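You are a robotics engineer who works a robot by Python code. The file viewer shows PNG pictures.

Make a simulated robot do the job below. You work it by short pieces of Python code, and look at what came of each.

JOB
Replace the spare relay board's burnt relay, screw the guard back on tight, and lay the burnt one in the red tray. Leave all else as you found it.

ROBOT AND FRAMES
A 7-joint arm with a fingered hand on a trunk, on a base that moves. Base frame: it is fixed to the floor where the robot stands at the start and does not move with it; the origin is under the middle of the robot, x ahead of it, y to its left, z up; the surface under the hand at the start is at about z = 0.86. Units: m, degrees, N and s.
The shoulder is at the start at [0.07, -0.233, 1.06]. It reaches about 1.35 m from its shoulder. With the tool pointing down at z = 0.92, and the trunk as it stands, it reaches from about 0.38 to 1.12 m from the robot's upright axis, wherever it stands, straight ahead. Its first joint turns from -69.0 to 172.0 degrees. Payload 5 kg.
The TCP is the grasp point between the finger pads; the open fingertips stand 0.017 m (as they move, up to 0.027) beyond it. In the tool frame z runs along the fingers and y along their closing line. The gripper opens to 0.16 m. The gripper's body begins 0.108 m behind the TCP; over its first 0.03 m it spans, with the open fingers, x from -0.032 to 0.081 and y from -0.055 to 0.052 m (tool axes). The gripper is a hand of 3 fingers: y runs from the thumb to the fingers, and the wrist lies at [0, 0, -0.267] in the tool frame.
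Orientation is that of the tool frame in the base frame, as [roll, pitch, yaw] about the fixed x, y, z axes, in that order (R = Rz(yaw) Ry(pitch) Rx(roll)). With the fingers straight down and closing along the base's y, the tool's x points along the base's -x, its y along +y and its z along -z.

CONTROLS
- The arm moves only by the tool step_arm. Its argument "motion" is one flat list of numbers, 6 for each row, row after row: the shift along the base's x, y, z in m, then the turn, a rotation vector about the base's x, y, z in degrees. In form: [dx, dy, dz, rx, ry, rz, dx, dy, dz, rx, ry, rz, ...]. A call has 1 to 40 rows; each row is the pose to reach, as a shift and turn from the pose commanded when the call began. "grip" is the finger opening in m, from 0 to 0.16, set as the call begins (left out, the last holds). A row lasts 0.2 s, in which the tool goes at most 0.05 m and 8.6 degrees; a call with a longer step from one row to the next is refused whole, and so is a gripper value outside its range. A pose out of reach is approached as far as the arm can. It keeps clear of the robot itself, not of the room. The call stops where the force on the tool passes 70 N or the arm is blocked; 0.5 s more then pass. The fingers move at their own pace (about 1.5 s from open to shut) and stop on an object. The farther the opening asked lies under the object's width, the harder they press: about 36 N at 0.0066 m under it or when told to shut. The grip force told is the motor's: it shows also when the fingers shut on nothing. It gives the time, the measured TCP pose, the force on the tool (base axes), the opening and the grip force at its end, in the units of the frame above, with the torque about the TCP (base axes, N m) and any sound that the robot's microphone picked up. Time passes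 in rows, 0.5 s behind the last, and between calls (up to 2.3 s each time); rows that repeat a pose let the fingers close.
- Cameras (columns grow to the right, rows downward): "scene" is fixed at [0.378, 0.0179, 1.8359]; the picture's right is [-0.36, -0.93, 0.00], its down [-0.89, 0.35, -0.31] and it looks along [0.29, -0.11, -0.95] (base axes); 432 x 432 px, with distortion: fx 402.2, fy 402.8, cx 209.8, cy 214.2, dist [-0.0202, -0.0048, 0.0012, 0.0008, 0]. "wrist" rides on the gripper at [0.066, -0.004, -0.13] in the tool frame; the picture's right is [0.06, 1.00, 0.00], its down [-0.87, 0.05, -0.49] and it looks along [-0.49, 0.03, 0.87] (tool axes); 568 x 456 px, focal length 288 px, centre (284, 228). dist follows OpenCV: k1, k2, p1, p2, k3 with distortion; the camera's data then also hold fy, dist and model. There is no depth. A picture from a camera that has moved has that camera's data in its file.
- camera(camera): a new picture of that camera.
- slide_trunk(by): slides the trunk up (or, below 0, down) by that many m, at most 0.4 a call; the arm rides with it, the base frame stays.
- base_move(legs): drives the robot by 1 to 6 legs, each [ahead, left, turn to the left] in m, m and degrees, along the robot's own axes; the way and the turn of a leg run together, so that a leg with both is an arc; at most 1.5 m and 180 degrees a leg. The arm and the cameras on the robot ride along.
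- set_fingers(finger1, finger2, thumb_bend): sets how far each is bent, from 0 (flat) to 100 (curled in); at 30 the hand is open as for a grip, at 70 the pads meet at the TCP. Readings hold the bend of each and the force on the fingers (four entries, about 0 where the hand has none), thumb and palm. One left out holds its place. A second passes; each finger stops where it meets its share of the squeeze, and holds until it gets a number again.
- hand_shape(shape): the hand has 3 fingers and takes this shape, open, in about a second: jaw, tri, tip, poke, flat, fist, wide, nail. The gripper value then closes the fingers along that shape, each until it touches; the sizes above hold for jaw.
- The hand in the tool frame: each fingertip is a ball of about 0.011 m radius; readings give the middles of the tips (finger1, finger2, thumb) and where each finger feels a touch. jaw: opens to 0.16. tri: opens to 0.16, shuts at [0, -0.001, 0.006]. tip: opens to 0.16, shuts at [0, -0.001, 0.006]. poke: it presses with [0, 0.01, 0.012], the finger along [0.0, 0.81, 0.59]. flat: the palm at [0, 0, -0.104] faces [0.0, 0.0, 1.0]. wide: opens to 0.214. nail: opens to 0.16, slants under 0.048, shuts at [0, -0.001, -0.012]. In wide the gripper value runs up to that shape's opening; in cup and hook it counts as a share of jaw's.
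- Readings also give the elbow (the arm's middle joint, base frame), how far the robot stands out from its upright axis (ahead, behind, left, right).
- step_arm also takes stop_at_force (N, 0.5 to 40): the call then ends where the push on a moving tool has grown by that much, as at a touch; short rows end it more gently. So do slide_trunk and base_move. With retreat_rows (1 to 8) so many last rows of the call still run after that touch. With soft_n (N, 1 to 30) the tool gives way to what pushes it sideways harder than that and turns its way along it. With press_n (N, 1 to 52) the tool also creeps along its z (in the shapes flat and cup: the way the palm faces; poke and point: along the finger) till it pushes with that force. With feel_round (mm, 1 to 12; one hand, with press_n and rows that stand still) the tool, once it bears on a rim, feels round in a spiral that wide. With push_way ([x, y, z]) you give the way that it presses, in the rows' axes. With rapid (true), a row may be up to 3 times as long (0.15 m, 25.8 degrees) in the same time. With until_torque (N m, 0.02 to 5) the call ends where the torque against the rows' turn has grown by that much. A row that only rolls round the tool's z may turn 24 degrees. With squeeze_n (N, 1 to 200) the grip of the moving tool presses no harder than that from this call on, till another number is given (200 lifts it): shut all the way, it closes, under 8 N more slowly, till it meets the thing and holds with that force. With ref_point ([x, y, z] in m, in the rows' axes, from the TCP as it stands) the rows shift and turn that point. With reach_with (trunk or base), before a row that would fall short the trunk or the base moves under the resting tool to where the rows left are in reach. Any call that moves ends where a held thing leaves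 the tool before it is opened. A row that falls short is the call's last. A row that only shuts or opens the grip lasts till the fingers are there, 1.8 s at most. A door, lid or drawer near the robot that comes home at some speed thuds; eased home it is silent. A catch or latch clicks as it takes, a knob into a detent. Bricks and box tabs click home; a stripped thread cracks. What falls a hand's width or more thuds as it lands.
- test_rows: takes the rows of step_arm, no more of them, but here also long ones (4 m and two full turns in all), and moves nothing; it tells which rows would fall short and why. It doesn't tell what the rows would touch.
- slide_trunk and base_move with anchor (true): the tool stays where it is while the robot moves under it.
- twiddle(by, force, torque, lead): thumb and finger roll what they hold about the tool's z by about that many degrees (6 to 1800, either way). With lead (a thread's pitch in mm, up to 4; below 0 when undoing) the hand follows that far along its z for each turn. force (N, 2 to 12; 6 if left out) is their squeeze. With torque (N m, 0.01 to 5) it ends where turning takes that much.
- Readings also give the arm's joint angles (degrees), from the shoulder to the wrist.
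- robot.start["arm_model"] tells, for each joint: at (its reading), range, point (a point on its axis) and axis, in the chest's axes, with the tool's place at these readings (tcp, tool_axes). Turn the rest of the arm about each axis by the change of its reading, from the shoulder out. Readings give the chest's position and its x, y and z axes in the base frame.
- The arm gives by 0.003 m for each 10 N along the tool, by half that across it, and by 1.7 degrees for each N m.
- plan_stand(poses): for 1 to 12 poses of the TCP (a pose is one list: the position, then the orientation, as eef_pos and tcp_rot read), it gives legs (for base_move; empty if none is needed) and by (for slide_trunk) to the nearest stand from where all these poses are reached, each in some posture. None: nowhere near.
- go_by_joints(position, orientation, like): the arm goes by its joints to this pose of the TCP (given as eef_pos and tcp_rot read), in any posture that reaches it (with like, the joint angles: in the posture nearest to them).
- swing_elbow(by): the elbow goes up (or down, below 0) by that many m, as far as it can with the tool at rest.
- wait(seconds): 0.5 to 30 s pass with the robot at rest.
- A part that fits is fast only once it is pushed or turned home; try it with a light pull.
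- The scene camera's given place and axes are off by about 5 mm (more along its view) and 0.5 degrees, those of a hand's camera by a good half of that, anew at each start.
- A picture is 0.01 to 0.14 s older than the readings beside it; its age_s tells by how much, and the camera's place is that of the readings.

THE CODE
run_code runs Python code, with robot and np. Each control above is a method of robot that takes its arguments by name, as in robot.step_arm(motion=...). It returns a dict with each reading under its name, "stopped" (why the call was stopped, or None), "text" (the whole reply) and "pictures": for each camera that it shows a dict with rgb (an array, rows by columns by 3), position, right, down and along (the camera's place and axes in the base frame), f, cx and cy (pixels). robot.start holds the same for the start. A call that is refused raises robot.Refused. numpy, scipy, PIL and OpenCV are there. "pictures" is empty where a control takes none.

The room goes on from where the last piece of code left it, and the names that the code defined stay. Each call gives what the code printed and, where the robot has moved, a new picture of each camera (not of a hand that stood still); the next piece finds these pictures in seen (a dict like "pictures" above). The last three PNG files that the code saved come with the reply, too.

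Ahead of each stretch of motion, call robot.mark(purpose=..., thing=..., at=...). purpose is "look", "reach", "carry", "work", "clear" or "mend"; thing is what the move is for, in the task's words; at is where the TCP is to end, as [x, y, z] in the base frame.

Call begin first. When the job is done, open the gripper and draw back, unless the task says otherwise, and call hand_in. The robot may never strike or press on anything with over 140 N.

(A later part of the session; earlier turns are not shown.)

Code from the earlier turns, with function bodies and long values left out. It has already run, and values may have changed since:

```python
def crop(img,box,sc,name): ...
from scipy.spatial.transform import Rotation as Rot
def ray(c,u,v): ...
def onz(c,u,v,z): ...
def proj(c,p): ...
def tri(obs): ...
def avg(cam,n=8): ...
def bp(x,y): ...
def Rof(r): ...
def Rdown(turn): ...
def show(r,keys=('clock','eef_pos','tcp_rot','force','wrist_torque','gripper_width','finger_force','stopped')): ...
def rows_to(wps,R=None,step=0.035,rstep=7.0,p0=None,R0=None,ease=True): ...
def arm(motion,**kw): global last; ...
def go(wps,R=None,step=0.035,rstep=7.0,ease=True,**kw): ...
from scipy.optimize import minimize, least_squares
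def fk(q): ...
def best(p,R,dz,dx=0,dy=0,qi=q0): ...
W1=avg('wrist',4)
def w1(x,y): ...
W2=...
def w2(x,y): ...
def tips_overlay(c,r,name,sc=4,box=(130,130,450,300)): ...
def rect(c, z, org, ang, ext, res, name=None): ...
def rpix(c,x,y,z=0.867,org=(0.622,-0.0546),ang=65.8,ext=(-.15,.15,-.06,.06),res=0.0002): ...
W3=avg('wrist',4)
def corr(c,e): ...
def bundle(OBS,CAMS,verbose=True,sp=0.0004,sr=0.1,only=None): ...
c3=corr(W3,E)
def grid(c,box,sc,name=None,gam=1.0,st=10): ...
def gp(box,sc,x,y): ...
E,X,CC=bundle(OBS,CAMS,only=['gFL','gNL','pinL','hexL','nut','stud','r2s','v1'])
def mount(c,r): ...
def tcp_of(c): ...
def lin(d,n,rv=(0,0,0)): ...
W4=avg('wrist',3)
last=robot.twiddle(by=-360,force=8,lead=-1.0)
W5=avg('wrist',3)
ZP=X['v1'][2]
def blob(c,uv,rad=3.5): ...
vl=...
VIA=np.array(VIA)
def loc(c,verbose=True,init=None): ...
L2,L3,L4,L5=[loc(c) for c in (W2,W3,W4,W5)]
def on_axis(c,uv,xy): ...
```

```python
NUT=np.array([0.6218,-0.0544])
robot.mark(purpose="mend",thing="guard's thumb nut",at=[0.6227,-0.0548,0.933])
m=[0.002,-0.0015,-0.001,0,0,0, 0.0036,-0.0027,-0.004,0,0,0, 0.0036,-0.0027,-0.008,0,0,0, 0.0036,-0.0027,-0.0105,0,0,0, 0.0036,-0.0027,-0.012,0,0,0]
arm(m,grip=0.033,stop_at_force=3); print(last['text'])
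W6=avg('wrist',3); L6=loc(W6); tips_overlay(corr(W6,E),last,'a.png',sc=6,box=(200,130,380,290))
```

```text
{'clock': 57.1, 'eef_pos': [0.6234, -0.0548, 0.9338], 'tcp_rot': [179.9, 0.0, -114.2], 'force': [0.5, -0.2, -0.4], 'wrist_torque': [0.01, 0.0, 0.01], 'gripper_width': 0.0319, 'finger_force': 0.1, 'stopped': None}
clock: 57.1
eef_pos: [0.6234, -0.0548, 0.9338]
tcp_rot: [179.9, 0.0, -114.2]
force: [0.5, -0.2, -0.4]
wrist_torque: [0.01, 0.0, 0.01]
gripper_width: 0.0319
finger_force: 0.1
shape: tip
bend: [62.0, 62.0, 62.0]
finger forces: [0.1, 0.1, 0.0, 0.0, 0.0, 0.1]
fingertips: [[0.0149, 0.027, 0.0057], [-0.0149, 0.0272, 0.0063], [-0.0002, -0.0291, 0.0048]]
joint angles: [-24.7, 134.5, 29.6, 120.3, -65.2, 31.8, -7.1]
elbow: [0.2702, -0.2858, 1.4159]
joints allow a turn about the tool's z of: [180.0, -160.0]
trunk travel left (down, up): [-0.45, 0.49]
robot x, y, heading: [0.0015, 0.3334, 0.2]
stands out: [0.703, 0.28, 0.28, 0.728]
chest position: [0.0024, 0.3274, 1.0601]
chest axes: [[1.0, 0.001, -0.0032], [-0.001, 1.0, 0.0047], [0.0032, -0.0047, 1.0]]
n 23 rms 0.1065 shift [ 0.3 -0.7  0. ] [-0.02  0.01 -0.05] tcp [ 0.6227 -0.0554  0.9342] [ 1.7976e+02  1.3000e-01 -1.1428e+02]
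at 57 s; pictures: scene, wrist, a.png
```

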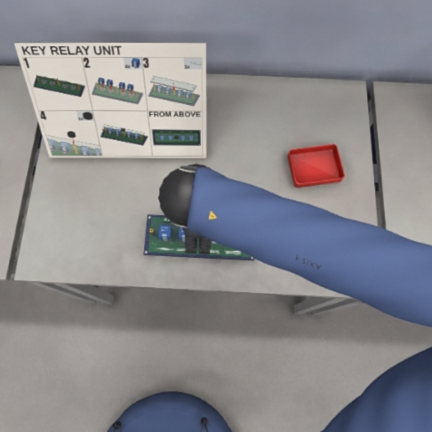

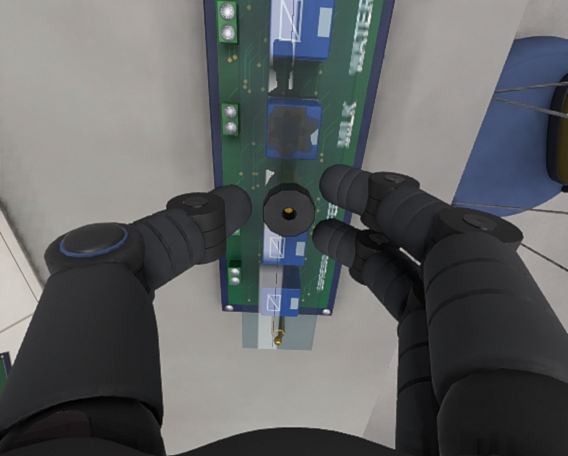

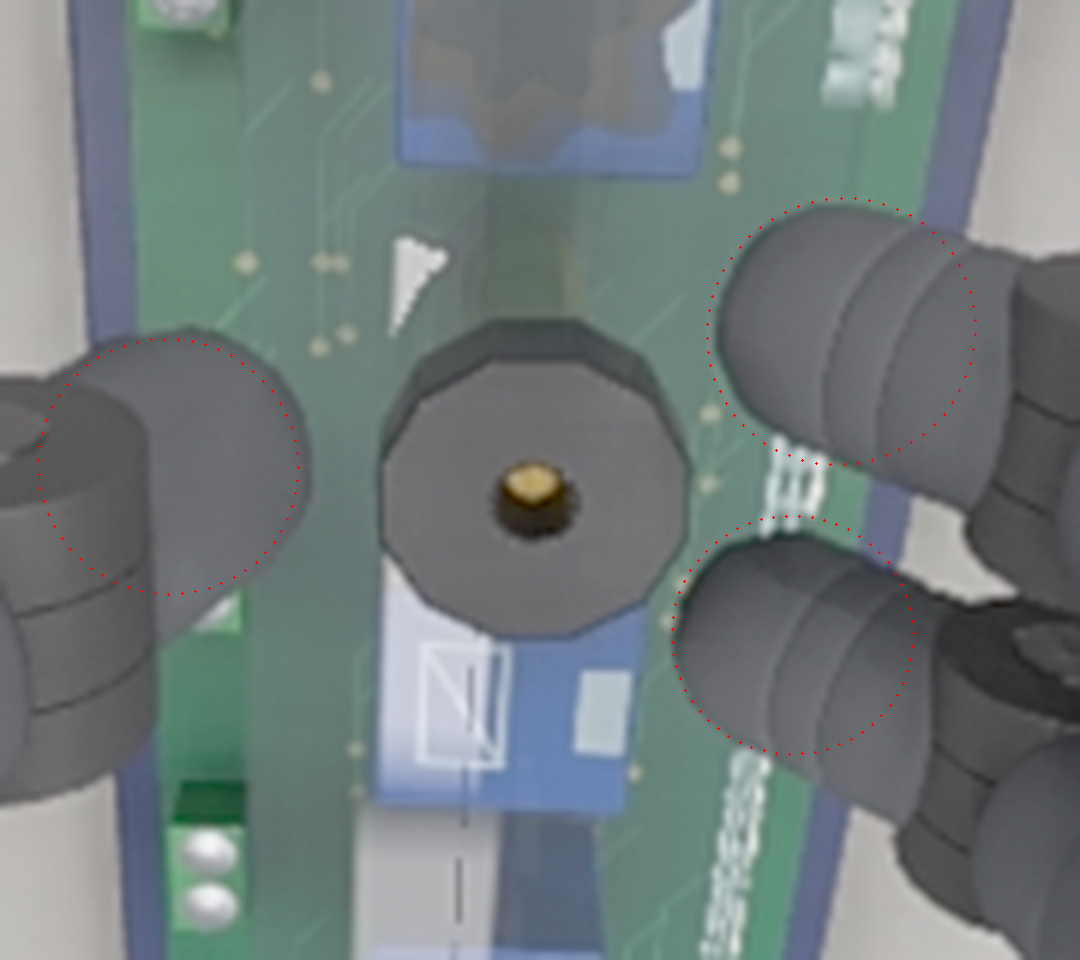

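```python
robot.mark(purpose="reach",thing="guard's thumb nut",at=[0.6227,-0.0548,0.931])
arm(lin([0,0.0005,-0.006],8),stop_at_force=2); print(last['text'])
W7=avg('wrist',3); L7=loc(W7)
```

```text
{'clock': 58.4, 'eef_pos': [0.6232, -0.0537, 0.931], 'tcp_rot': [179.8, 0.0, -114.2], 'force': [-0.7, -0.5, 1.5], 'wrist_torque': [-0.02, 0.0, -0.01], 'gripper_width': 0.0341, 'finger_force': 0.0, 'stopped': "stopped in row 4: the force on the tool changed by as much as was asked; the commanded pose now lies on the row's line, as far along as the tool got"}
clock: 58.4
eef_pos: [0.6232, -0.0537, 0.931]
tcp_rot: [179.8, 0.0, -114.2]
force: [-0.7, -0.5, 1.5]
wrist_torque: [-0.02, 0.0, -0.01]
gripper_width: 0.0341
finger_force: 0.0
shape: tip
bend: [62.0, 62.0, 61.0]
finger forces: [0.6, 0.3, 0.1, 0.0, 0.4, 0.0]
fingertips: [[0.0149, 0.027, 0.0057], [-0.0149, 0.0272, 0.0063], [0.0, -0.0279, 0.0036]]
touch: [[0.0151, 0.0247, 0.0189], -, -]
joint angles: [-24.7, 134.5, 29.6, 120.4, -65.1, 31.7, -6.9]
elbow: [0.2736, -0.2892, 1.4149]
joints allow a turn about the tool's z of: [180.0, -170.0]
trunk travel left (down, up): [-0.45, 0.49]
robot x, y, heading: [0.0015, 0.3334, 0.2]
stands out: [0.703, 0.28, 0.28, 0.728]
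chest position: [0.0024, 0.3275, 1.0601]
chest axes: [[1.0, 0.001, -0.0031], [-0.001, 1.0, 0.0047], [0.0031, -0.0047, 1.0]]
stopped in row 4: the force on the tool changed by as much as was asked; the commanded pose now lies on the row's line, as far along as the tool got
n 17 rms 0.0885 shift [-0.4 -0.5  0.2] [ 0.04  0.   -0.02] tcp [ 0.6218 -0.0548  0.9326] [ 1.7969e+02  1.2000e-01 -1.1428e+02]
at 58 s; pictures: scene, wrist
```

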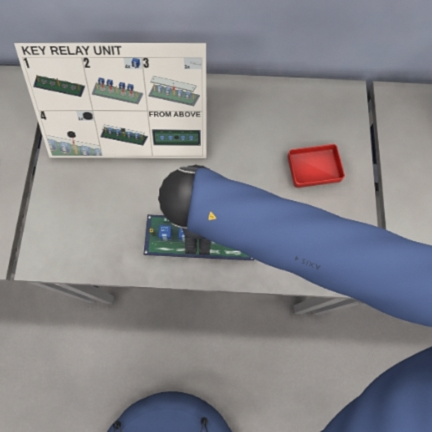

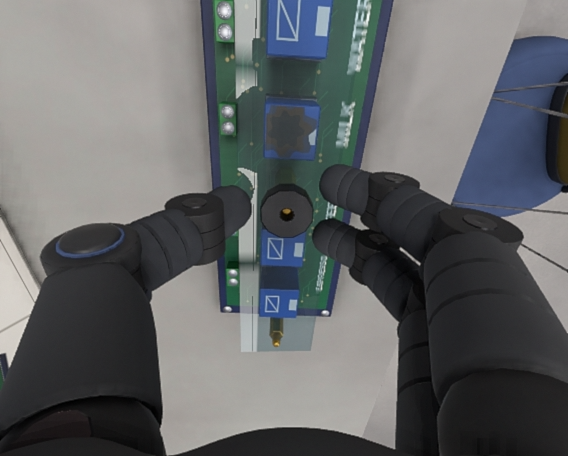

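```python
robot.mark(purpose="work",thing="guard's thumb nut",at=[0.6227,-0.0545,0.934])
last=robot.twiddle(by=-360,force=8,lead=-1.0); print(last['text'])
W8=avg('wrist',3); L8=loc(W8); tips_overlay(corr(W8,E),last,'a.png',sc=6,box=(200,130,380,290))
```

```text
clock: 99.7
eef_pos: [0.6224, -0.0529, 0.9343]
tcp_rot: [-179.8, 0.0, -115.0]
force: [-0.6, -0.8, -0.4]
mean force: [0.4, -0.14, 0.16]
wrist_torque: [-0.02, -0.03, 0.0]
gripper_width: 0.0252
finger_force: 0.1
shape: tip
bend: [63.0, 63.0, 64.0]
finger forces: [0.0, 0.1, 0.0, 0.0, 0.0, 0.1]
fingertips: [[0.0154, 0.0242, 0.0068], [-0.0156, 0.025, 0.0072], [0.0003, -0.0254, 0.0053]]
joint angles: [-22.2, 137.2, 25.3, 121.1, -60.4, 32.4, -5.0]
elbow: [0.2615, -0.2681, 1.4391]
trunk travel left (down, up): [-0.45, 0.49]
robot x, y, heading: [0.0015, 0.3334, 0.2]
stands out: [0.699, 0.28, 0.28, 0.71]
chest position: [0.0024, 0.3275, 1.0601]
chest axes: [[1.0, 0.001, -0.0031], [-0.001, 1.0, 0.0046], [0.0031, -0.0046, 1.0]]
fingers rolled: -360.0
strokes: 5
n 22 rms 0.1305 shift [-0.3 -0.7 -0. ] [-0.1  -0.01  0.  ] tcp [ 0.6212 -0.0538  0.9349] [-179.74    0.3  -114.97]
at 100 s; pictures: scene, wrist, a.png
```

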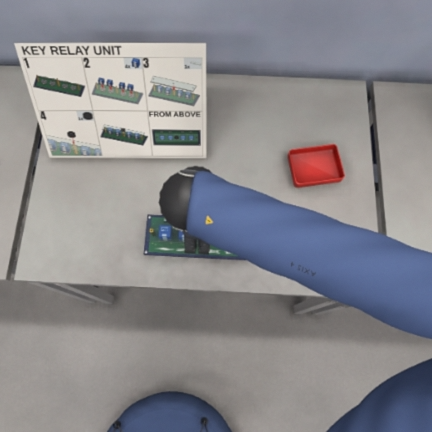

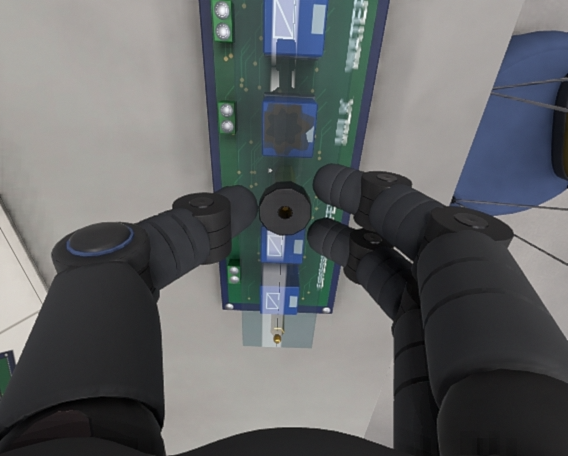

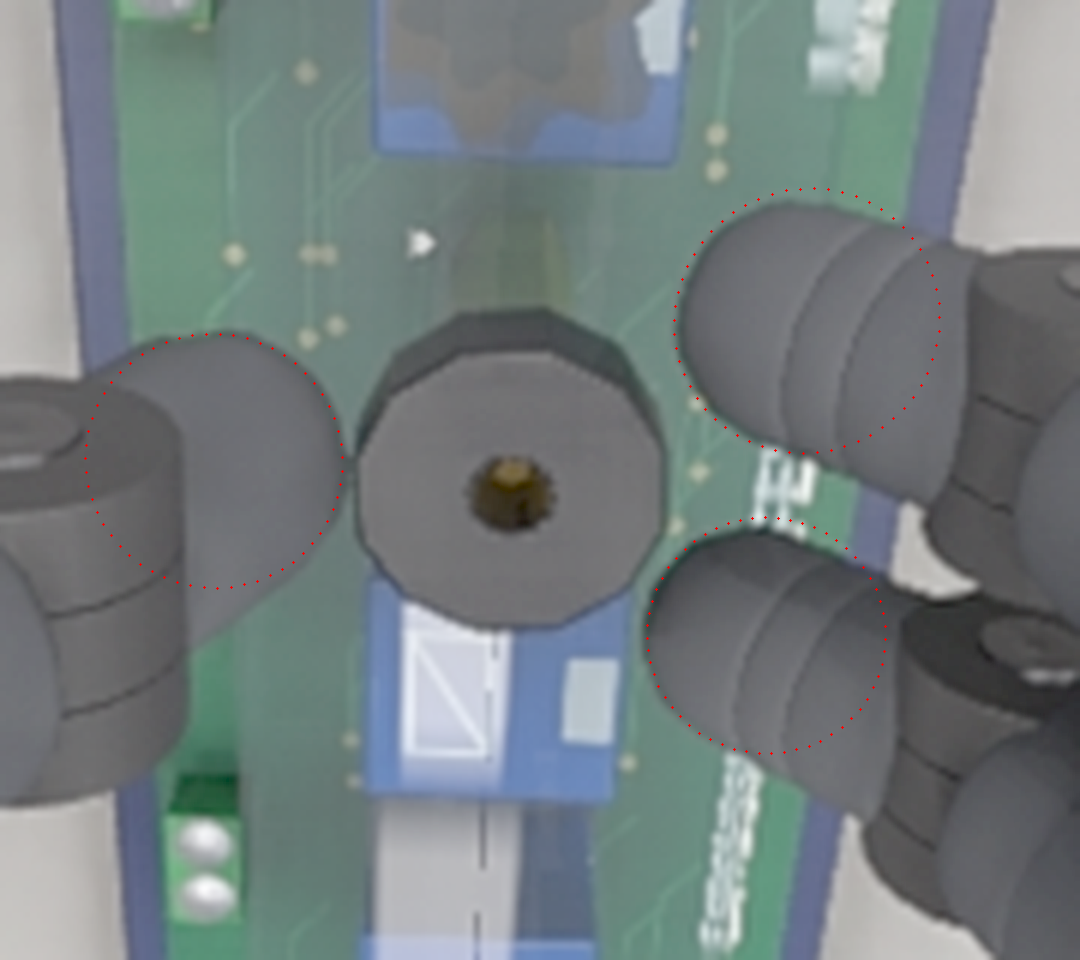

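```python
print('W6',on_axis(L6,gp((200,130),6,535,498),NUT),'W8',on_axis(L8,gp((200,130),6,511,491),NUT))
```

```text
W6 (np.float64(0.9313), array([-0.5,  0. ])) W8 (np.float64(0.9324), array([-0.4, -0. ]))
at 100 s; pictures: none, as the robot has not moved
```

```python
last=robot.twiddle(by=-720,force=8,lead=-1.0); print(last['text'])
W9=avg('wrist',3); L9=loc(W9); tips_overlay(corr(W9,E),last,'a.png',sc=6,box=(200,130,380,290))
```

```text
clock: 185.3
eef_pos: [0.6222, -0.054, 0.9357]
tcp_rot: [-179.9, 0.0, -74.8]
force: [0.2, 0.2, -0.4]
mean force: [-0.01, 0.5, -0.79]
wrist_torque: [0.03, 0.0, -0.01]
gripper_width: 0.02
finger_force: 0.0
shape: tip
bend: [67.0, 67.0, 64.0]
finger forces: [1.2, 1.4, 0.1, 0.1, 0.8, 0.0]
fingertips: [[0.0154, 0.0173, 0.0058], [-0.0153, 0.0179, 0.0061], [0.0001, -0.0238, 0.004]]
touch: [[0.0076, 0.0111, 0.0059], [-0.0096, 0.0091, 0.0057], [0.0007, -0.0131, 0.0041]]
joint angles: [-19.5, 141.9, 19.3, 121.1, -53.6, 34.4, -44.0]
elbow: [0.2543, -0.2398, 1.4701]
trunk travel left (down, up): [-0.449, 0.491]
robot x, y, heading: [0.0015, 0.3334, 0.2]
stands out: [0.701, 0.28, 0.28, 0.675]
chest position: [0.0037, 0.3289, 1.0579]
chest axes: [[1.0, 0.001, -0.0031], [-0.001, 1.0, 0.0045], [0.0031, -0.0045, 1.0]]
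fingers rolled: -579.0
strokes: 12
n 13 rms 0.174 shift [ 0.3 -0.6  0.7] [-0.06  0.08  0.01] tcp [ 0.6212 -0.0539  0.9363] [ 1.7984e+02  7.0000e-02 -7.4780e+01]
at 185 s; pictures: scene, wrist, a.png
```

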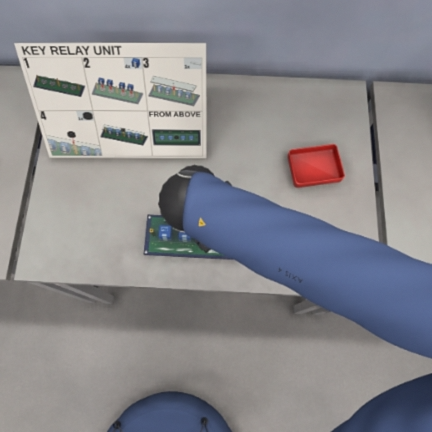

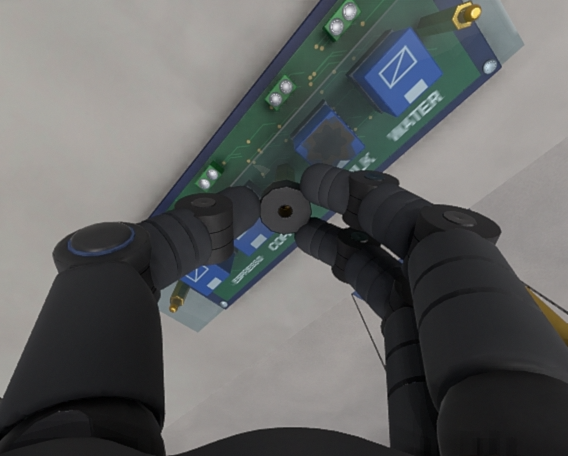

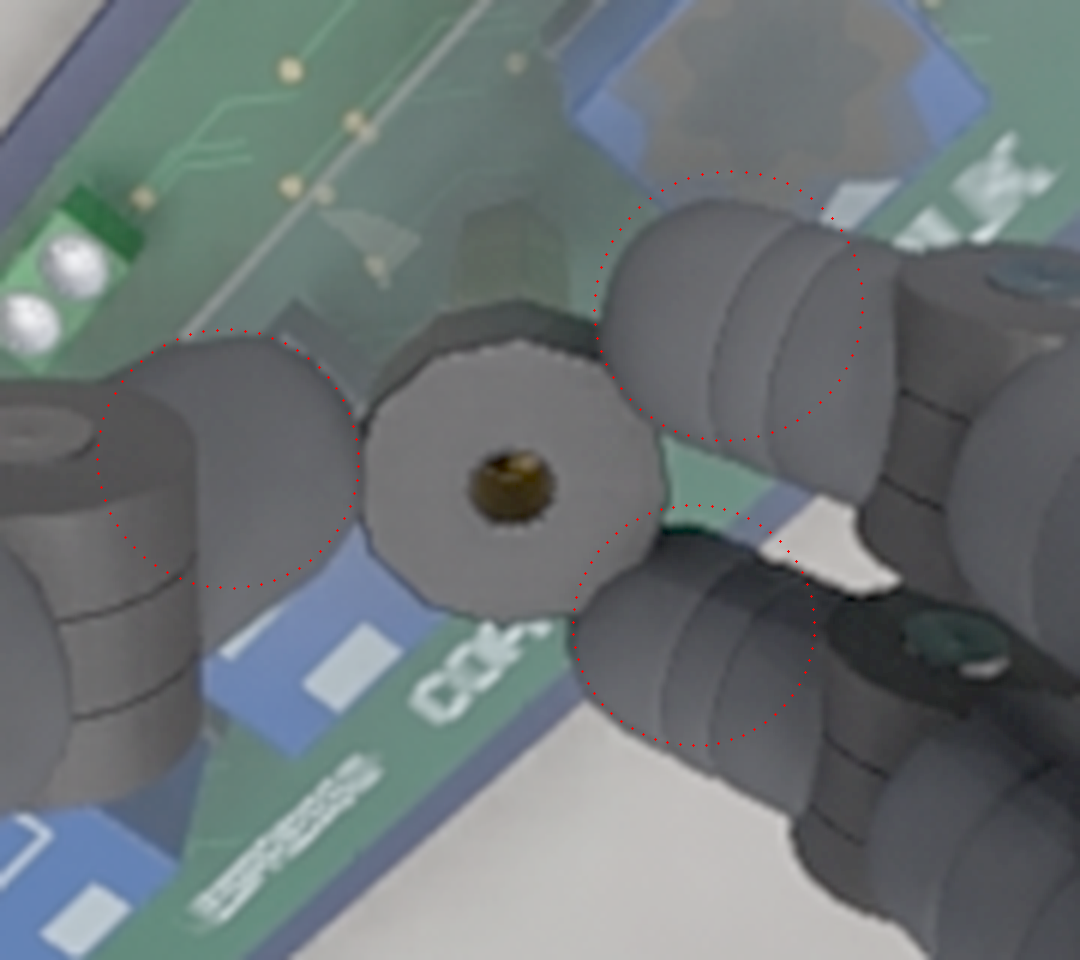

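```python
print({k:v for k,v in last.items() if k not in('text','pictures')})
print('W9',on_axis(L9,gp((200,130),6,513,484),NUT))
grid(W9,(255,175,315,240),14,'a.png',gam=.5)
```

```text
{'stopped': None, 'clock': 185.3, 'eef_pos': [0.6222, -0.054, 0.9357], 'tcp_rot': [-179.9, 0.0, -74.8], 'force': [0.2, 0.2, -0.4], 'mean force': [-0.01, 0.5, -0.79], 'wrist_torque': [0.03, 0.0, -0.01], 'gripper_width': 0.02, 'finger_force': 0.0, 'shape': 'tip', 'bend': [67.0, 67.0, 64.0], 'finger forces': [1.2, 1.4, 0.1, 0.1, 0.8, 0.0], 'fingertips': [[0.0154, 0.0173, 0.0058], [-0.0153, 0.0179, 0.0061], [0.0001, -0.0238, 0.004]], 'touch': [[0.0076, 0.0111, 0.0059], [-0.0096, 0.0091, 0.0057], [0.0007, -0.0131, 0.0041]], 'joint angles': [-19.5, 141.9, 19.3, 121.1, -53.6, 34.4, -44.0], 'elbow': [0.2543, -0.2398, 1.4701], 'trunk travel left (down, up)': [-0.449, 0.491], 'robot x, y, heading': [0.0015, 0.3334, 0.2], 'stands out': [0.701, 0.28, 0.28, 0.675], 'chest position': [0.0037, 0.3289, 1.0579], 'chest axes': [[1.0, 0.001, -0.0031], [-0.001, 1.0, 0.0045], [0.0031, -0.0045, 1.0]], 'fingers rolled': -579.0, 'strokes': 12}
W9 (np.float64(0.9331), array([-0.1,  0. ]))
at 185 s; pictures: a.png
```

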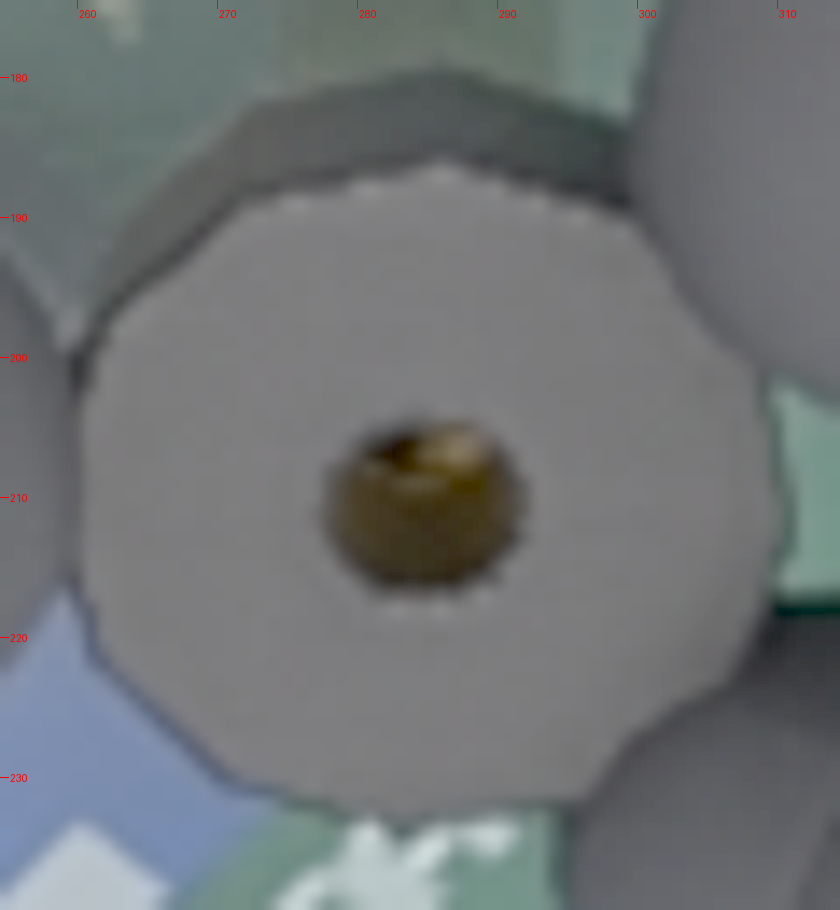

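```python
arm([0,0,0,0,0,0],grip=0.0,squeeze_n=8); print(last['finger forces'],last['fingertips'])
arm(lin([0,0,0.0003],5,(0,0,100))); print(last['finger forces'],last['fingertips'],last['joint angles'])
Wa=avg('wrist',2); La=loc(Wa); grid(Wa,(235,165,335,255),8,'a.png',gam=.5)
```

```text
{'clock': 186.1, 'eef_pos': [0.6222, -0.054, 0.9358], 'tcp_rot': [-179.9, 0.0, -74.8], 'force': [0.1, -0.1, -0.1], 'wrist_torque': [0.0, -0.02, 0.01], 'gripper_width': 0.0182, 'finger_force': 5.4, 'stopped': None}
[2.1, 2.8, 0.0, 0.1, 3.6, 0.0] [[0.0154, 0.0173, 0.0058], [-0.0143, 0.016, 0.0052], [0.0007, -0.0225, 0.0054]]
{'clock': 187.5, 'eef_pos': [0.6217, -0.0536, 0.9356], 'tcp_rot': [-179.7, 0.1, 25.5], 'force': [-1.7, -0.9, 0.0], 'wrist_torque': [-0.01, 0.03, -0.03], 'gripper_width': 0.0186, 'finger_force': 5.6, 'stopped': None}
[2.6, 4.7, 0.0, 0.1, 5.6, 0.1] [[0.0154, 0.0158, 0.0063], [-0.0143, 0.016, 0.0052], [0.0007, -0.0227, 0.0039]] [-18.8, 143.4, 17.2, 121.1, -50.9, 35.3, -143.7]
n 8 rms 0.1605 shift [-1.9 -0.8 -0.3] [-0.05  0.03  0.02] tcp [ 0.6216 -0.055   0.9362] [-179.86    0.23   25.45]
at 187 s; pictures: scene, wrist, a.png
```

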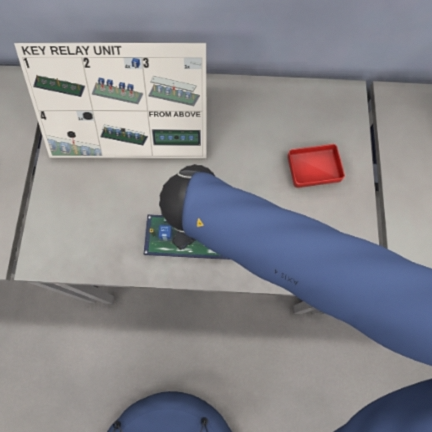

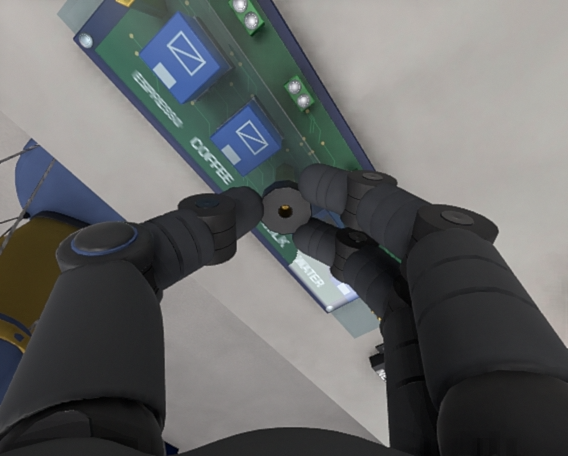

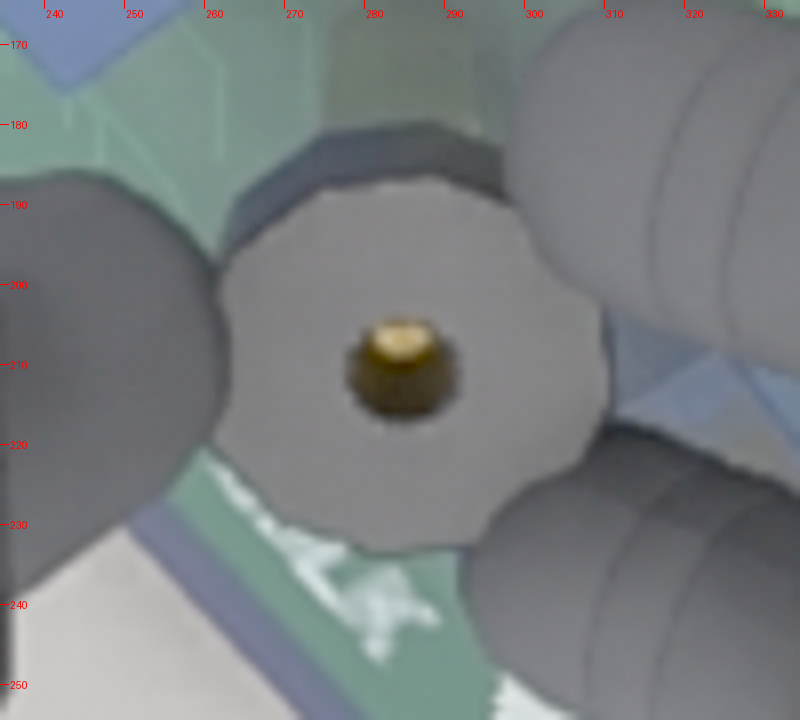

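```python
arm(lin([0,0,0.004],5),stop_at_force=2.5); print(last['finger forces'],last['fingertips'],last.get('touch'))
Wa=avg('wrist',2); La=loc(Wa); grid(Wa,(235,165,335,255),8,'a.png',gam=.5)
```

```text
{'clock': 188.8, 'eef_pos': [0.6218, -0.0536, 0.9361], 'tcp_rot': [-179.7, 0.0, 25.3], 'force': [-2.8, -1.2, -2.6], 'wrist_torque': [-0.02, 0.01, -0.04], 'gripper_width': 0.0189, 'finger_force': 7.9, 'stopped': "stopped in row 4: the force on the tool changed by as much as was asked; the commanded pose now lies on the row's line, as far along as the tool got"}
[2.8, 4.1, 0.1, 0.0, 5.0, 0.0] [[0.0152, 0.0155, 0.0055], [-0.0143, 0.016, 0.0052], [0.0007, -0.0227, 0.0039]] [[0.0087, 0.0097, 0.0055], [-0.0106, 0.009, 0.0059], [0.001, -0.0128, 0.0044]]
n 9 rms 0.174 shift [ 0.5 -0.9  0.4] [-0.   -0.02 -0.08] tcp [ 0.6217 -0.0551  0.9365] [-1.7984e+02  1.6000e-01  2.5230e+01]
at 189 s; pictures: scene, wrist, a.png
```

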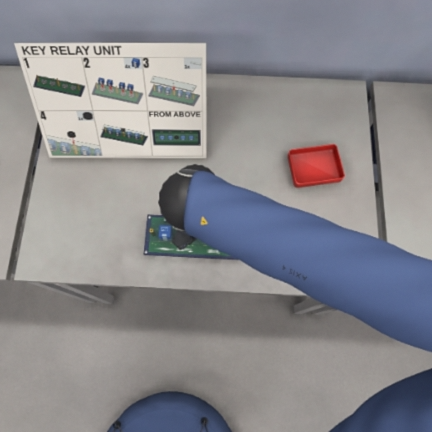

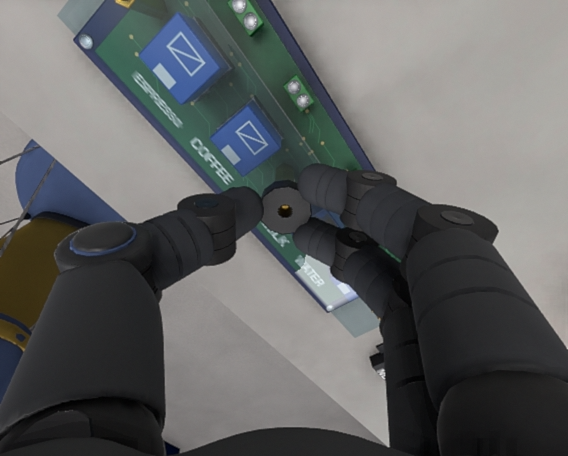

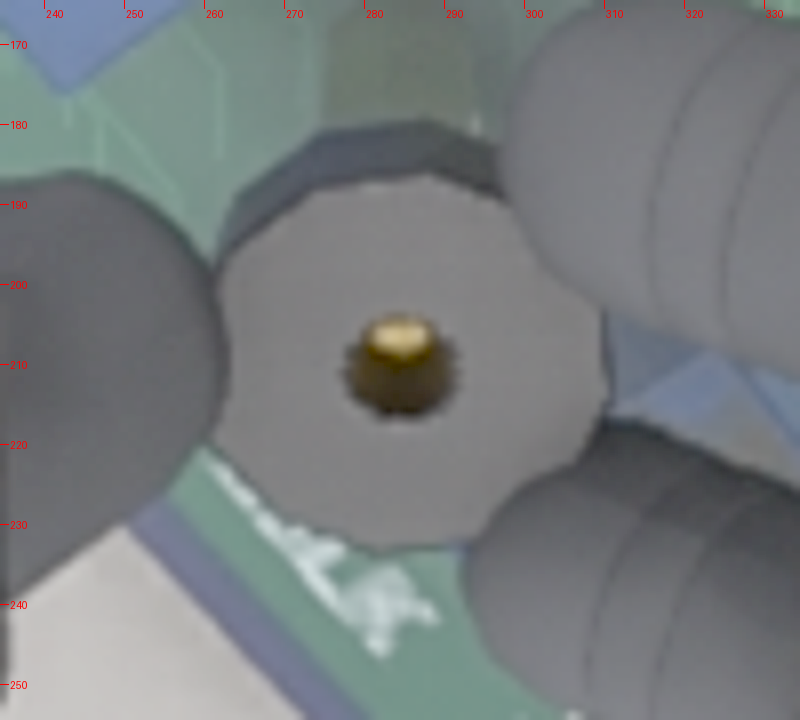

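```python
def back(ang,d=(0,0,0),op=0.033):
    n=int(np.ceil(abs(ang)/23))
    return arm([0,0,0,0,0,0]*2+lin(d,n,(0,0,ang)),grip=op)
def close(sq): 
    return arm([0,0,0,0,0,0],grip=0.0,squeeze_n=sq)
robot.mark(purpose="work",thing="guard's thumb nut",at=[0.6218,-0.0544,0.937])
back(-290,(0,0,-0.0015)); print(last['joint angles'])
Wa=avg('wrist',2); La=loc(Wa); grid(Wa,(235,165,335,255),8,'a.png',gam=.5)
```

```text
{'clock': 193.4, 'eef_pos': [0.624, -0.0521, 0.936], 'tcp_rot': [-179.8, -0.3, 95.1], 'force': [0.0, 0.1, -0.9], 'wrist_torque': [-0.04, -0.03, -0.03], 'gripper_width': 0.0314, 'finger_force': 0.1, 'stopped': None}
[-30.8, 129.0, 41.0, 119.7, -75.2, 29.7, 142.2]
n 15 rms 0.24899999999999997 shift [ 0.6 -0.6 -0. ] [-0.02 -0.02 -0.09] tcp [ 0.6239 -0.054   0.9358] [-1.799e+02 -3.000e-02  9.505e+01]
at 193 s; pictures: scene, wrist, a.png
```

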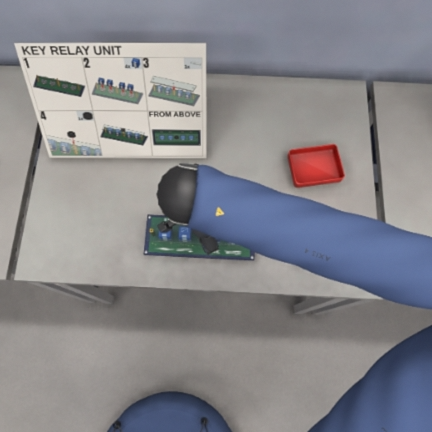

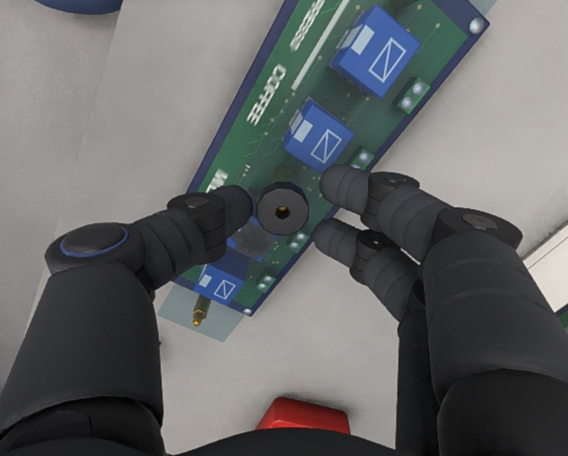

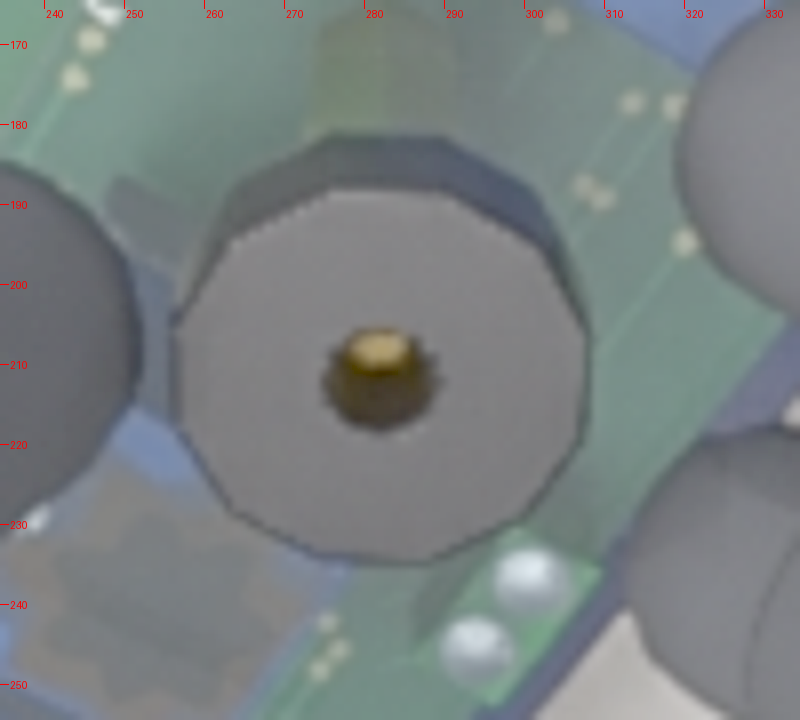

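```python
def stroke(ang,d=(0,0,0),sq=8,lead=0.001):
    arm(list(d)+[0,0,0]+list(d)+[0,0,0],grip=0.0,squeeze_n=sq)
    if last['finger_force']<0.5*sq: arm([0,0,0,0,0,0],grip=0.0)
    n=int(np.ceil(abs(ang)/20))
    arm(lin([0,0,lead*ang/360],n,(0,0,ang))); print(last['finger forces'],last['fingertips'],last['joint angles'])
stroke(290,(-0.0015,-0.0003,-0.0005))
arm(lin([0,0,0.004],5),stop_at_force=2.5); print(last['finger forces'],last['fingertips'],last.get('touch'))
Wa=avg('wrist',2); La=loc(Wa); grid(Wa,(235,165,335,255),8,'a.png',gam=.5)
```

```text
{'clock': 194.3, 'eef_pos': [0.6221, -0.0521, 0.9357], 'tcp_rot': [-179.9, -0.3, 95.2], 'force': [1.4, 0.3, 0.1], 'wrist_torque': [-0.02, 0.0, 0.0], 'gripper_width': 0.0195, 'finger_force': 1.7, 'stopped': None}
{'clock': 194.8, 'eef_pos': [0.6216, -0.0521, 0.9354], 'tcp_rot': [-179.9, -0.3, 95.2], 'force': [0.5, 0.4, -0.7], 'wrist_torque': [-0.01, -0.03, -0.01], 'gripper_width': 0.0185, 'finger_force': 8.8, 'stopped': None}
{'clock': 198.3, 'eef_pos': [0.6224, -0.0536, 0.935], 'tcp_rot': [-180.0, -0.1, 25.4], 'force': [0.5, 2.4, 1.0], 'wrist_torque': [-0.05, 0.0, -0.05], 'gripper_width': 0.0172, 'finger_force': 5.9, 'stopped': None}
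[4.1, 2.7, 0.0, 0.0, 6.2, 0.0] [[0.0148, 0.0155, 0.0076], [-0.0146, 0.0153, 0.0064], [-0.0001, -0.0228, 0.0045]] [-20.6, 139.5, 22.2, 121.0, -57.2, 33.8, -145.1]
{'clock': 199.2, 'eef_pos': [0.6222, -0.0535, 0.9353], 'tcp_rot': [-179.8, -0.1, 25.3], 'force': [3.6, 1.4, 0.3], 'wrist_torque': [-0.04, -0.03, -0.03], 'gripper_width': 0.0179, 'finger_force': 8.2, 'stopped': "stopped in row 2: the force on the tool changed by as much as was asked; the commanded pose now lies on the row's line, as far along as the tool got"}
[4.9, 1.7, 0.1, 0.0, 6.0, 0.1] [[0.0148, 0.0155, 0.0076], [-0.0146, 0.0153, 0.0064], [-0.0001, -0.0228, 0.0045]] [[0.0079, 0.011, 0.0068], [-0.0101, 0.0094, 0.0066], [0.0027, -0.0132, 0.0046]]
n 8 rms 0.1665 shift [-0.6 -0.5  0.8] [-0.01  0.05 -0.07] tcp [ 0.6213 -0.0555  0.9362] [1.7989e+02 9.0000e-02 2.5330e+01]
at 199 s; pictures: scene, wrist, a.png
```

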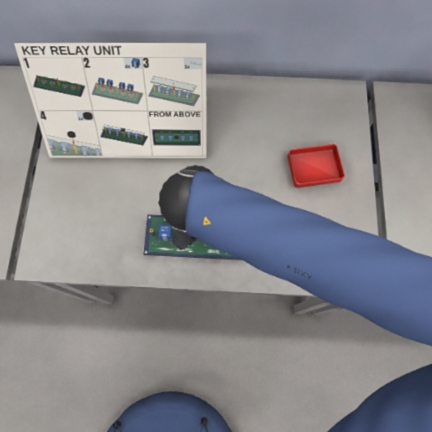

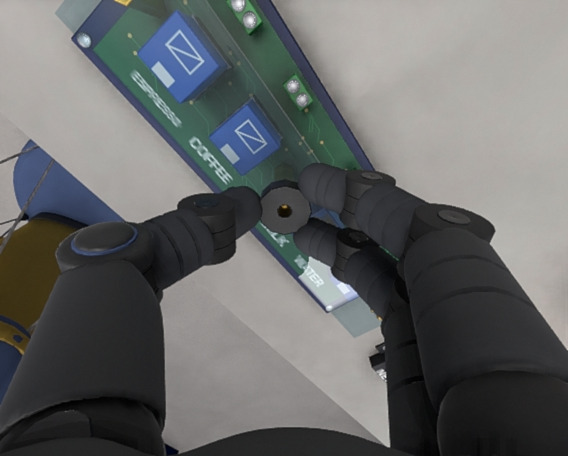

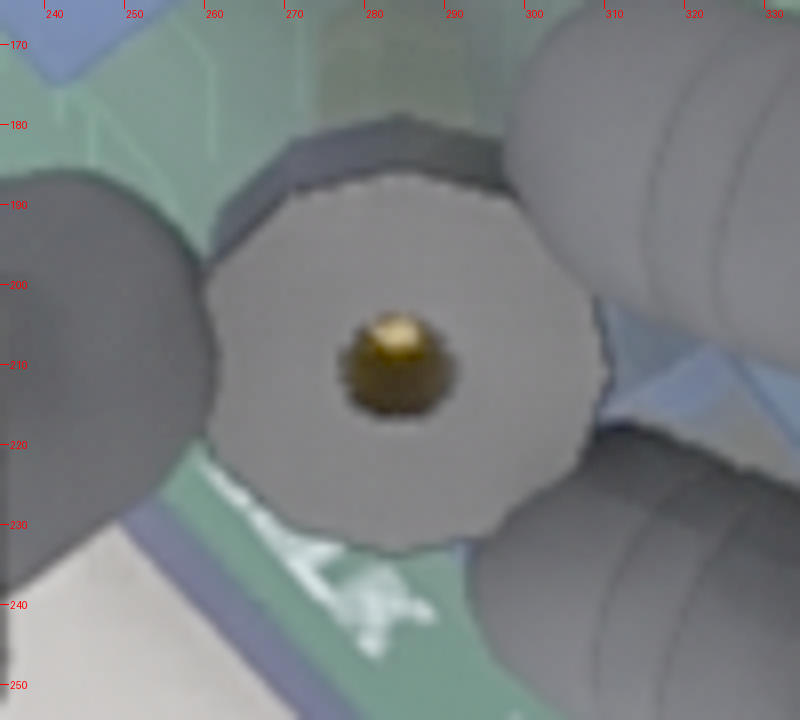

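```python
print(on_axis(La,np.array([284.2,210.4]),NUT))
arm(lin([0.0005,0.0003,0.005],6),stop_at_force=5.5); print(last['finger forces'],last['fingertips'],last.get('touch'))
Wa=avg('wrist',2); La=loc(Wa); grid(Wa,(235,165,335,255),8,'a.png',gam=.5)
```

```text
(np.float64(0.9339), array([ 0.1, -0. ]))
{'clock': 200.7, 'eef_pos': [0.6205, -0.0524, 0.9369], 'tcp_rot': [-179.8, -0.1, 25.3], 'force': [4.6, 1.0, -1.3], 'wrist_torque': [-0.02, -0.03, -0.02], 'gripper_width': 0.0173, 'finger_force': 8.4, 'stopped': "stopped in row 5: the force on the tool changed by as much as was asked; the commanded pose now lies on the row's line, as far along as the tool got"}
[6.4, 2.0, 0.1, 0.0, 4.9, 0.1] [[0.0148, 0.0155, 0.0076], [-0.0146, 0.0153, 0.0064], [-0.0001, -0.0228, 0.0045]] [[0.0075, 0.012, 0.0068], [-0.0103, 0.009, 0.006], [0.0024, -0.0134, 0.0051]]
n 8 rms 0.16949999999999998 shift [-0.6 -0.4  0.7] [-0.01  0.05 -0.06] tcp [ 0.6211 -0.0552  0.9366] [1.7987e+02 1.5000e-01 2.5310e+01]
at 201 s; pictures: scene, wrist, a.png
```

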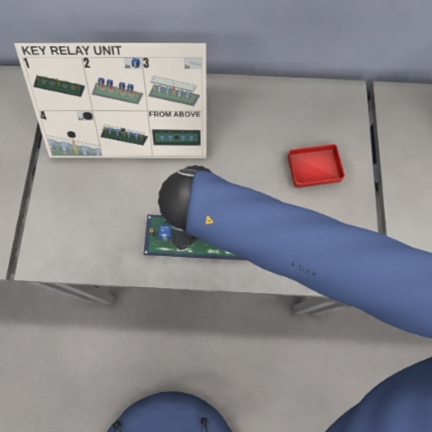

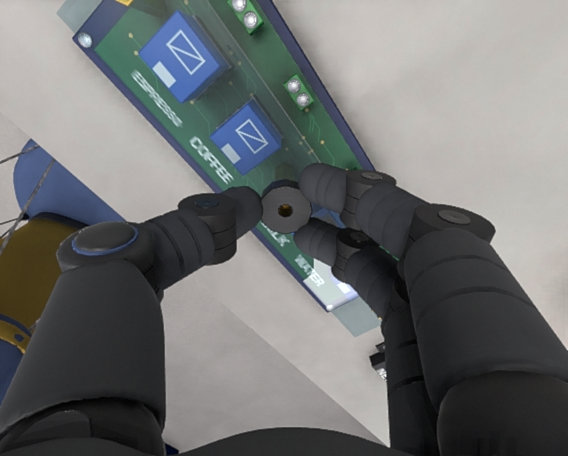

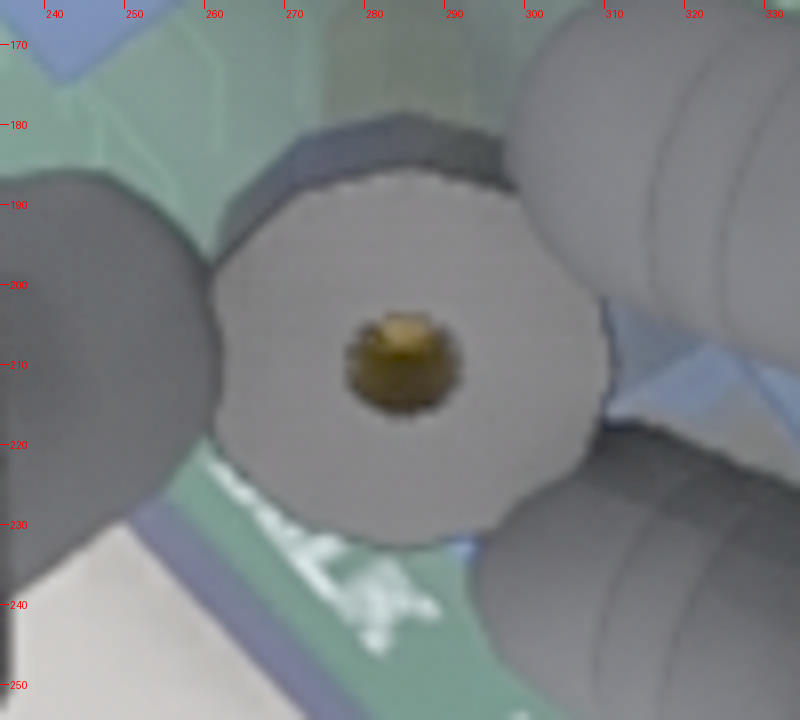

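```python
def bore(c,u0=(284,210)):
    im=c['rgb'].astype(float); u=np.array(u0,float)
    for it in range(5):
        x0,y0=int(round(u[0])),int(round(u[1])); R=12
        yy,xx=np.mgrid[y0-R:y0+R+1,x0-R:x0+R+1]; p=im[y0-R:y0+R+1,x0-R:x0+R+1]; rr=np.hypot(xx-u[0],yy-u[1])
        bg=np.median(p[(rr>9)&(rr<12)],0); w=np.clip((np.linalg.norm(p-bg,axis=2)-10)/25,0,1)*(rr<10)
        u=np.array([(w*xx).sum(),(w*yy).sum()])/w.sum()
    return u
def nutlook():
    global Wa,La
    Wa=avg('wrist',2); La=loc(Wa); u=bore(Wa); z=on_axis(La,u,NUT); print('bore',u.round(1),'nut z',z); return z[0]
zn=nutlook()
def undo_stroke(zn):
    d=np.r_[NUT,zn+0.0015]-La['tcp']; back(-290,(0.0005,0,d[2]-0.001))
    zn=nutlook(); d=np.r_[NUT,zn+0.0015]-La['tcp']; print('corr',d.round(4))
    arm([float(x) for x in d]+[0,0,0]+[float(x) for x in d]+[0,0,0]*1+[float(x) for x in d]+[0,0,0]+[float(x) for x in d]+[0,0,0],grip=0.0,squeeze_n=8)
    arm(lin([0,0,0.004],15,(0,0,290))+[0,0,0.004,0,0,290]*2); print(last['finger forces'],last.get('mean force'))
    return nutlook()
zn=undo_stroke(zn); grid(Wa,(235,165,335,255),8,'a.png',gam=.5)
```

```text
n 8 rms 0.162 shift [-0.6 -0.4  0.7] [-0.01  0.05 -0.07] tcp [ 0.6211 -0.0552  0.9366] [1.7987e+02 1.5000e-01 2.5300e+01]
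bore [285.  210.3] nut z (np.float64(0.9343), array([ 0.2, -0. ]))
{'clock': 205.8, 'eef_pos': [0.6216, -0.0517, 0.9348], 'tcp_rot': [-179.7, -0.4, 95.3], 'force': [-0.4, -0.4, -0.8], 'wrist_torque': [0.01, 0.01, 0.01], 'gripper_width': 0.0339, 'finger_force': 0.1, 'stopped': None}
n 12 rms 0.30149999999999993 shift [ 0.4 -0.8 -1. ] [-0.12  0.    0.04] tcp [ 0.6225 -0.0542  0.9353] [-1.7996e+02 -1.7000e-01  9.5390e+01]
bore [284.5 213.3] nut z (np.float64(0.9342), array([-0.1,  0. ]))
corr [-0.0007 -0.0002  0.0004]
{'clock': 207.5, 'eef_pos': [0.6208, -0.0525, 0.9354], 'tcp_rot': [-179.6, -0.5, 95.3], 'force': [-2.4, 0.8, 0.6], 'wrist_torque': [0.02, -0.01, -0.03], 'gripper_width': 0.0174, 'finger_force': 8.4, 'stopped': None}
{'clock': 211.1, 'eef_pos': [0.62, -0.0528, 0.9395], 'tcp_rot': [-179.7, -0.2, 25.5], 'force': [1.3, 3.2, 0.7], 'wrist_torque': [0.06, -0.01, -0.02], 'gripper_width': 0.0163, 'finger_force': 8.0, 'stopped': None}
[5.1, 2.4, 0.0, 0.0, 8.2, 0.1] [0.21, 2.54, -0.19]
n 8 rms 0.11399999999999999 shift [ 0.4 -1.   0.5] [-0.1  -0.02 -0.04] tcp [ 0.6204 -0.0553  0.9393] [-1.7984e+02 -1.1000e-01  2.5600e+01]
bore [288.4 212.5] nut z (np.float64(0.9409), array([-2.6,  0. ]))
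at 211 s; pictures: scene, wrist, a.png
```

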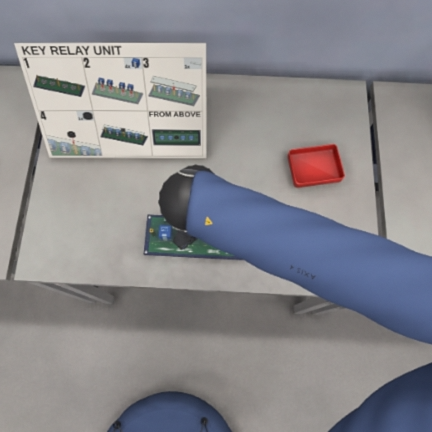

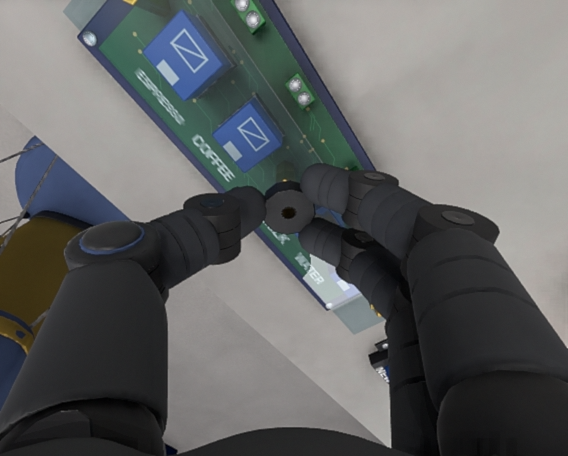

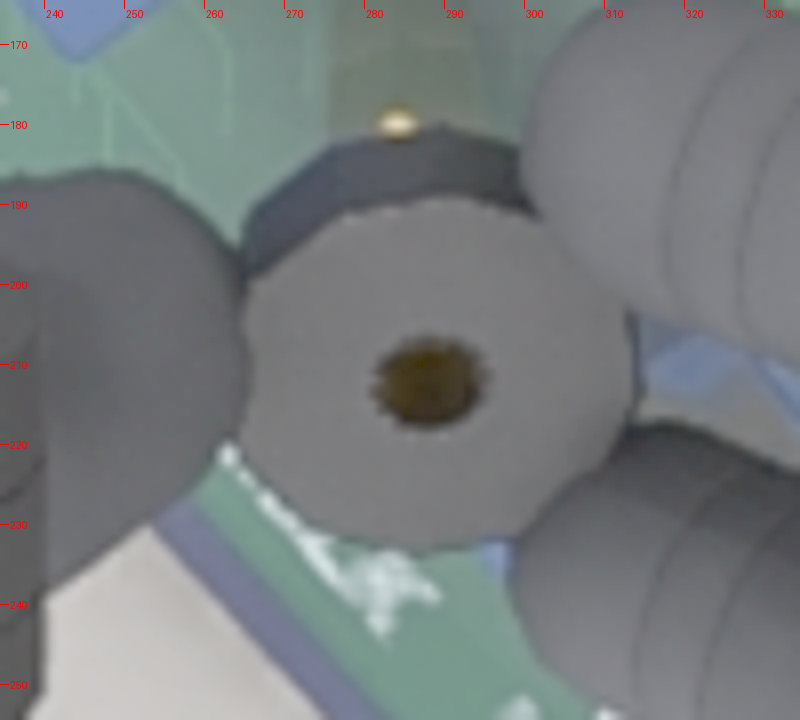

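```python
a=np.radians(65.7); eu=np.array([np.cos(a),np.sin(a),0]); ev=np.array([np.sin(a),-np.cos(a),0]); ez=np.array([0,0,1.])
def B(u,v,z): return np.r_[NUT,0]+u*eu+v*ev+z*ez
def UV(p): q=np.array(p)-np.r_[NUT,0]; return np.array([q@eu,q@ev,q[2]]).round(4)
NP=B(-0.18,0.06,0.88); print(NP)
robot.mark(purpose="carry",thing="guard's thumb nut",at=NP.tolist())
m=[0.0007,0.001,0.001,0,0,0, 0.001,0.0012,0.003,0,0,0, 0.001,0.0012,0.006,0,0,0, 0.001,0.0012,0.011,0,0,0, 0.001,0.0012,0.018,0,0,0, 0.001,0.0012,0.026,0,0,0]
arm(m); print(last['finger forces'],last['fingertips'],last.get('touch'))
Wa=avg('wrist',2); La=loc(Wa); grid(Wa,(235,145,335,255),8,'a.png',gam=.5)
```

```text
[ 0.60241161 -0.24314345  0.88      ]
{'clock': 212.7, 'eef_pos': [0.6237, -0.0525, 0.9671], 'tcp_rot': [-179.8, -0.1, 25.3], 'force': [-0.5, 0.6, -0.6], 'wrist_torque': [-0.01, -0.05, 0.03], 'gripper_width': 0.0162, 'finger_force': 8.1, 'stopped': None}
[5.2, 3.2, 0.0, 0.1, 6.4, 0.0] [[0.0146, 0.0169, 0.0063], [-0.0145, 0.0194, 0.007], [0.0001, -0.0201, 0.0048]] [[0.0107, 0.011, 0.0062], [-0.0081, 0.014, 0.0048], [-0.0013, -0.0113, 0.0052]]
n 10 rms 0.11249999999999999 shift [-0.4 -0.9  0.4] [-0.09  0.07 -0.06] tcp [ 0.6219 -0.055   0.9678] [179.96   0.19  25.27]
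at 213 s; pictures: scene, wrist, a.png
```

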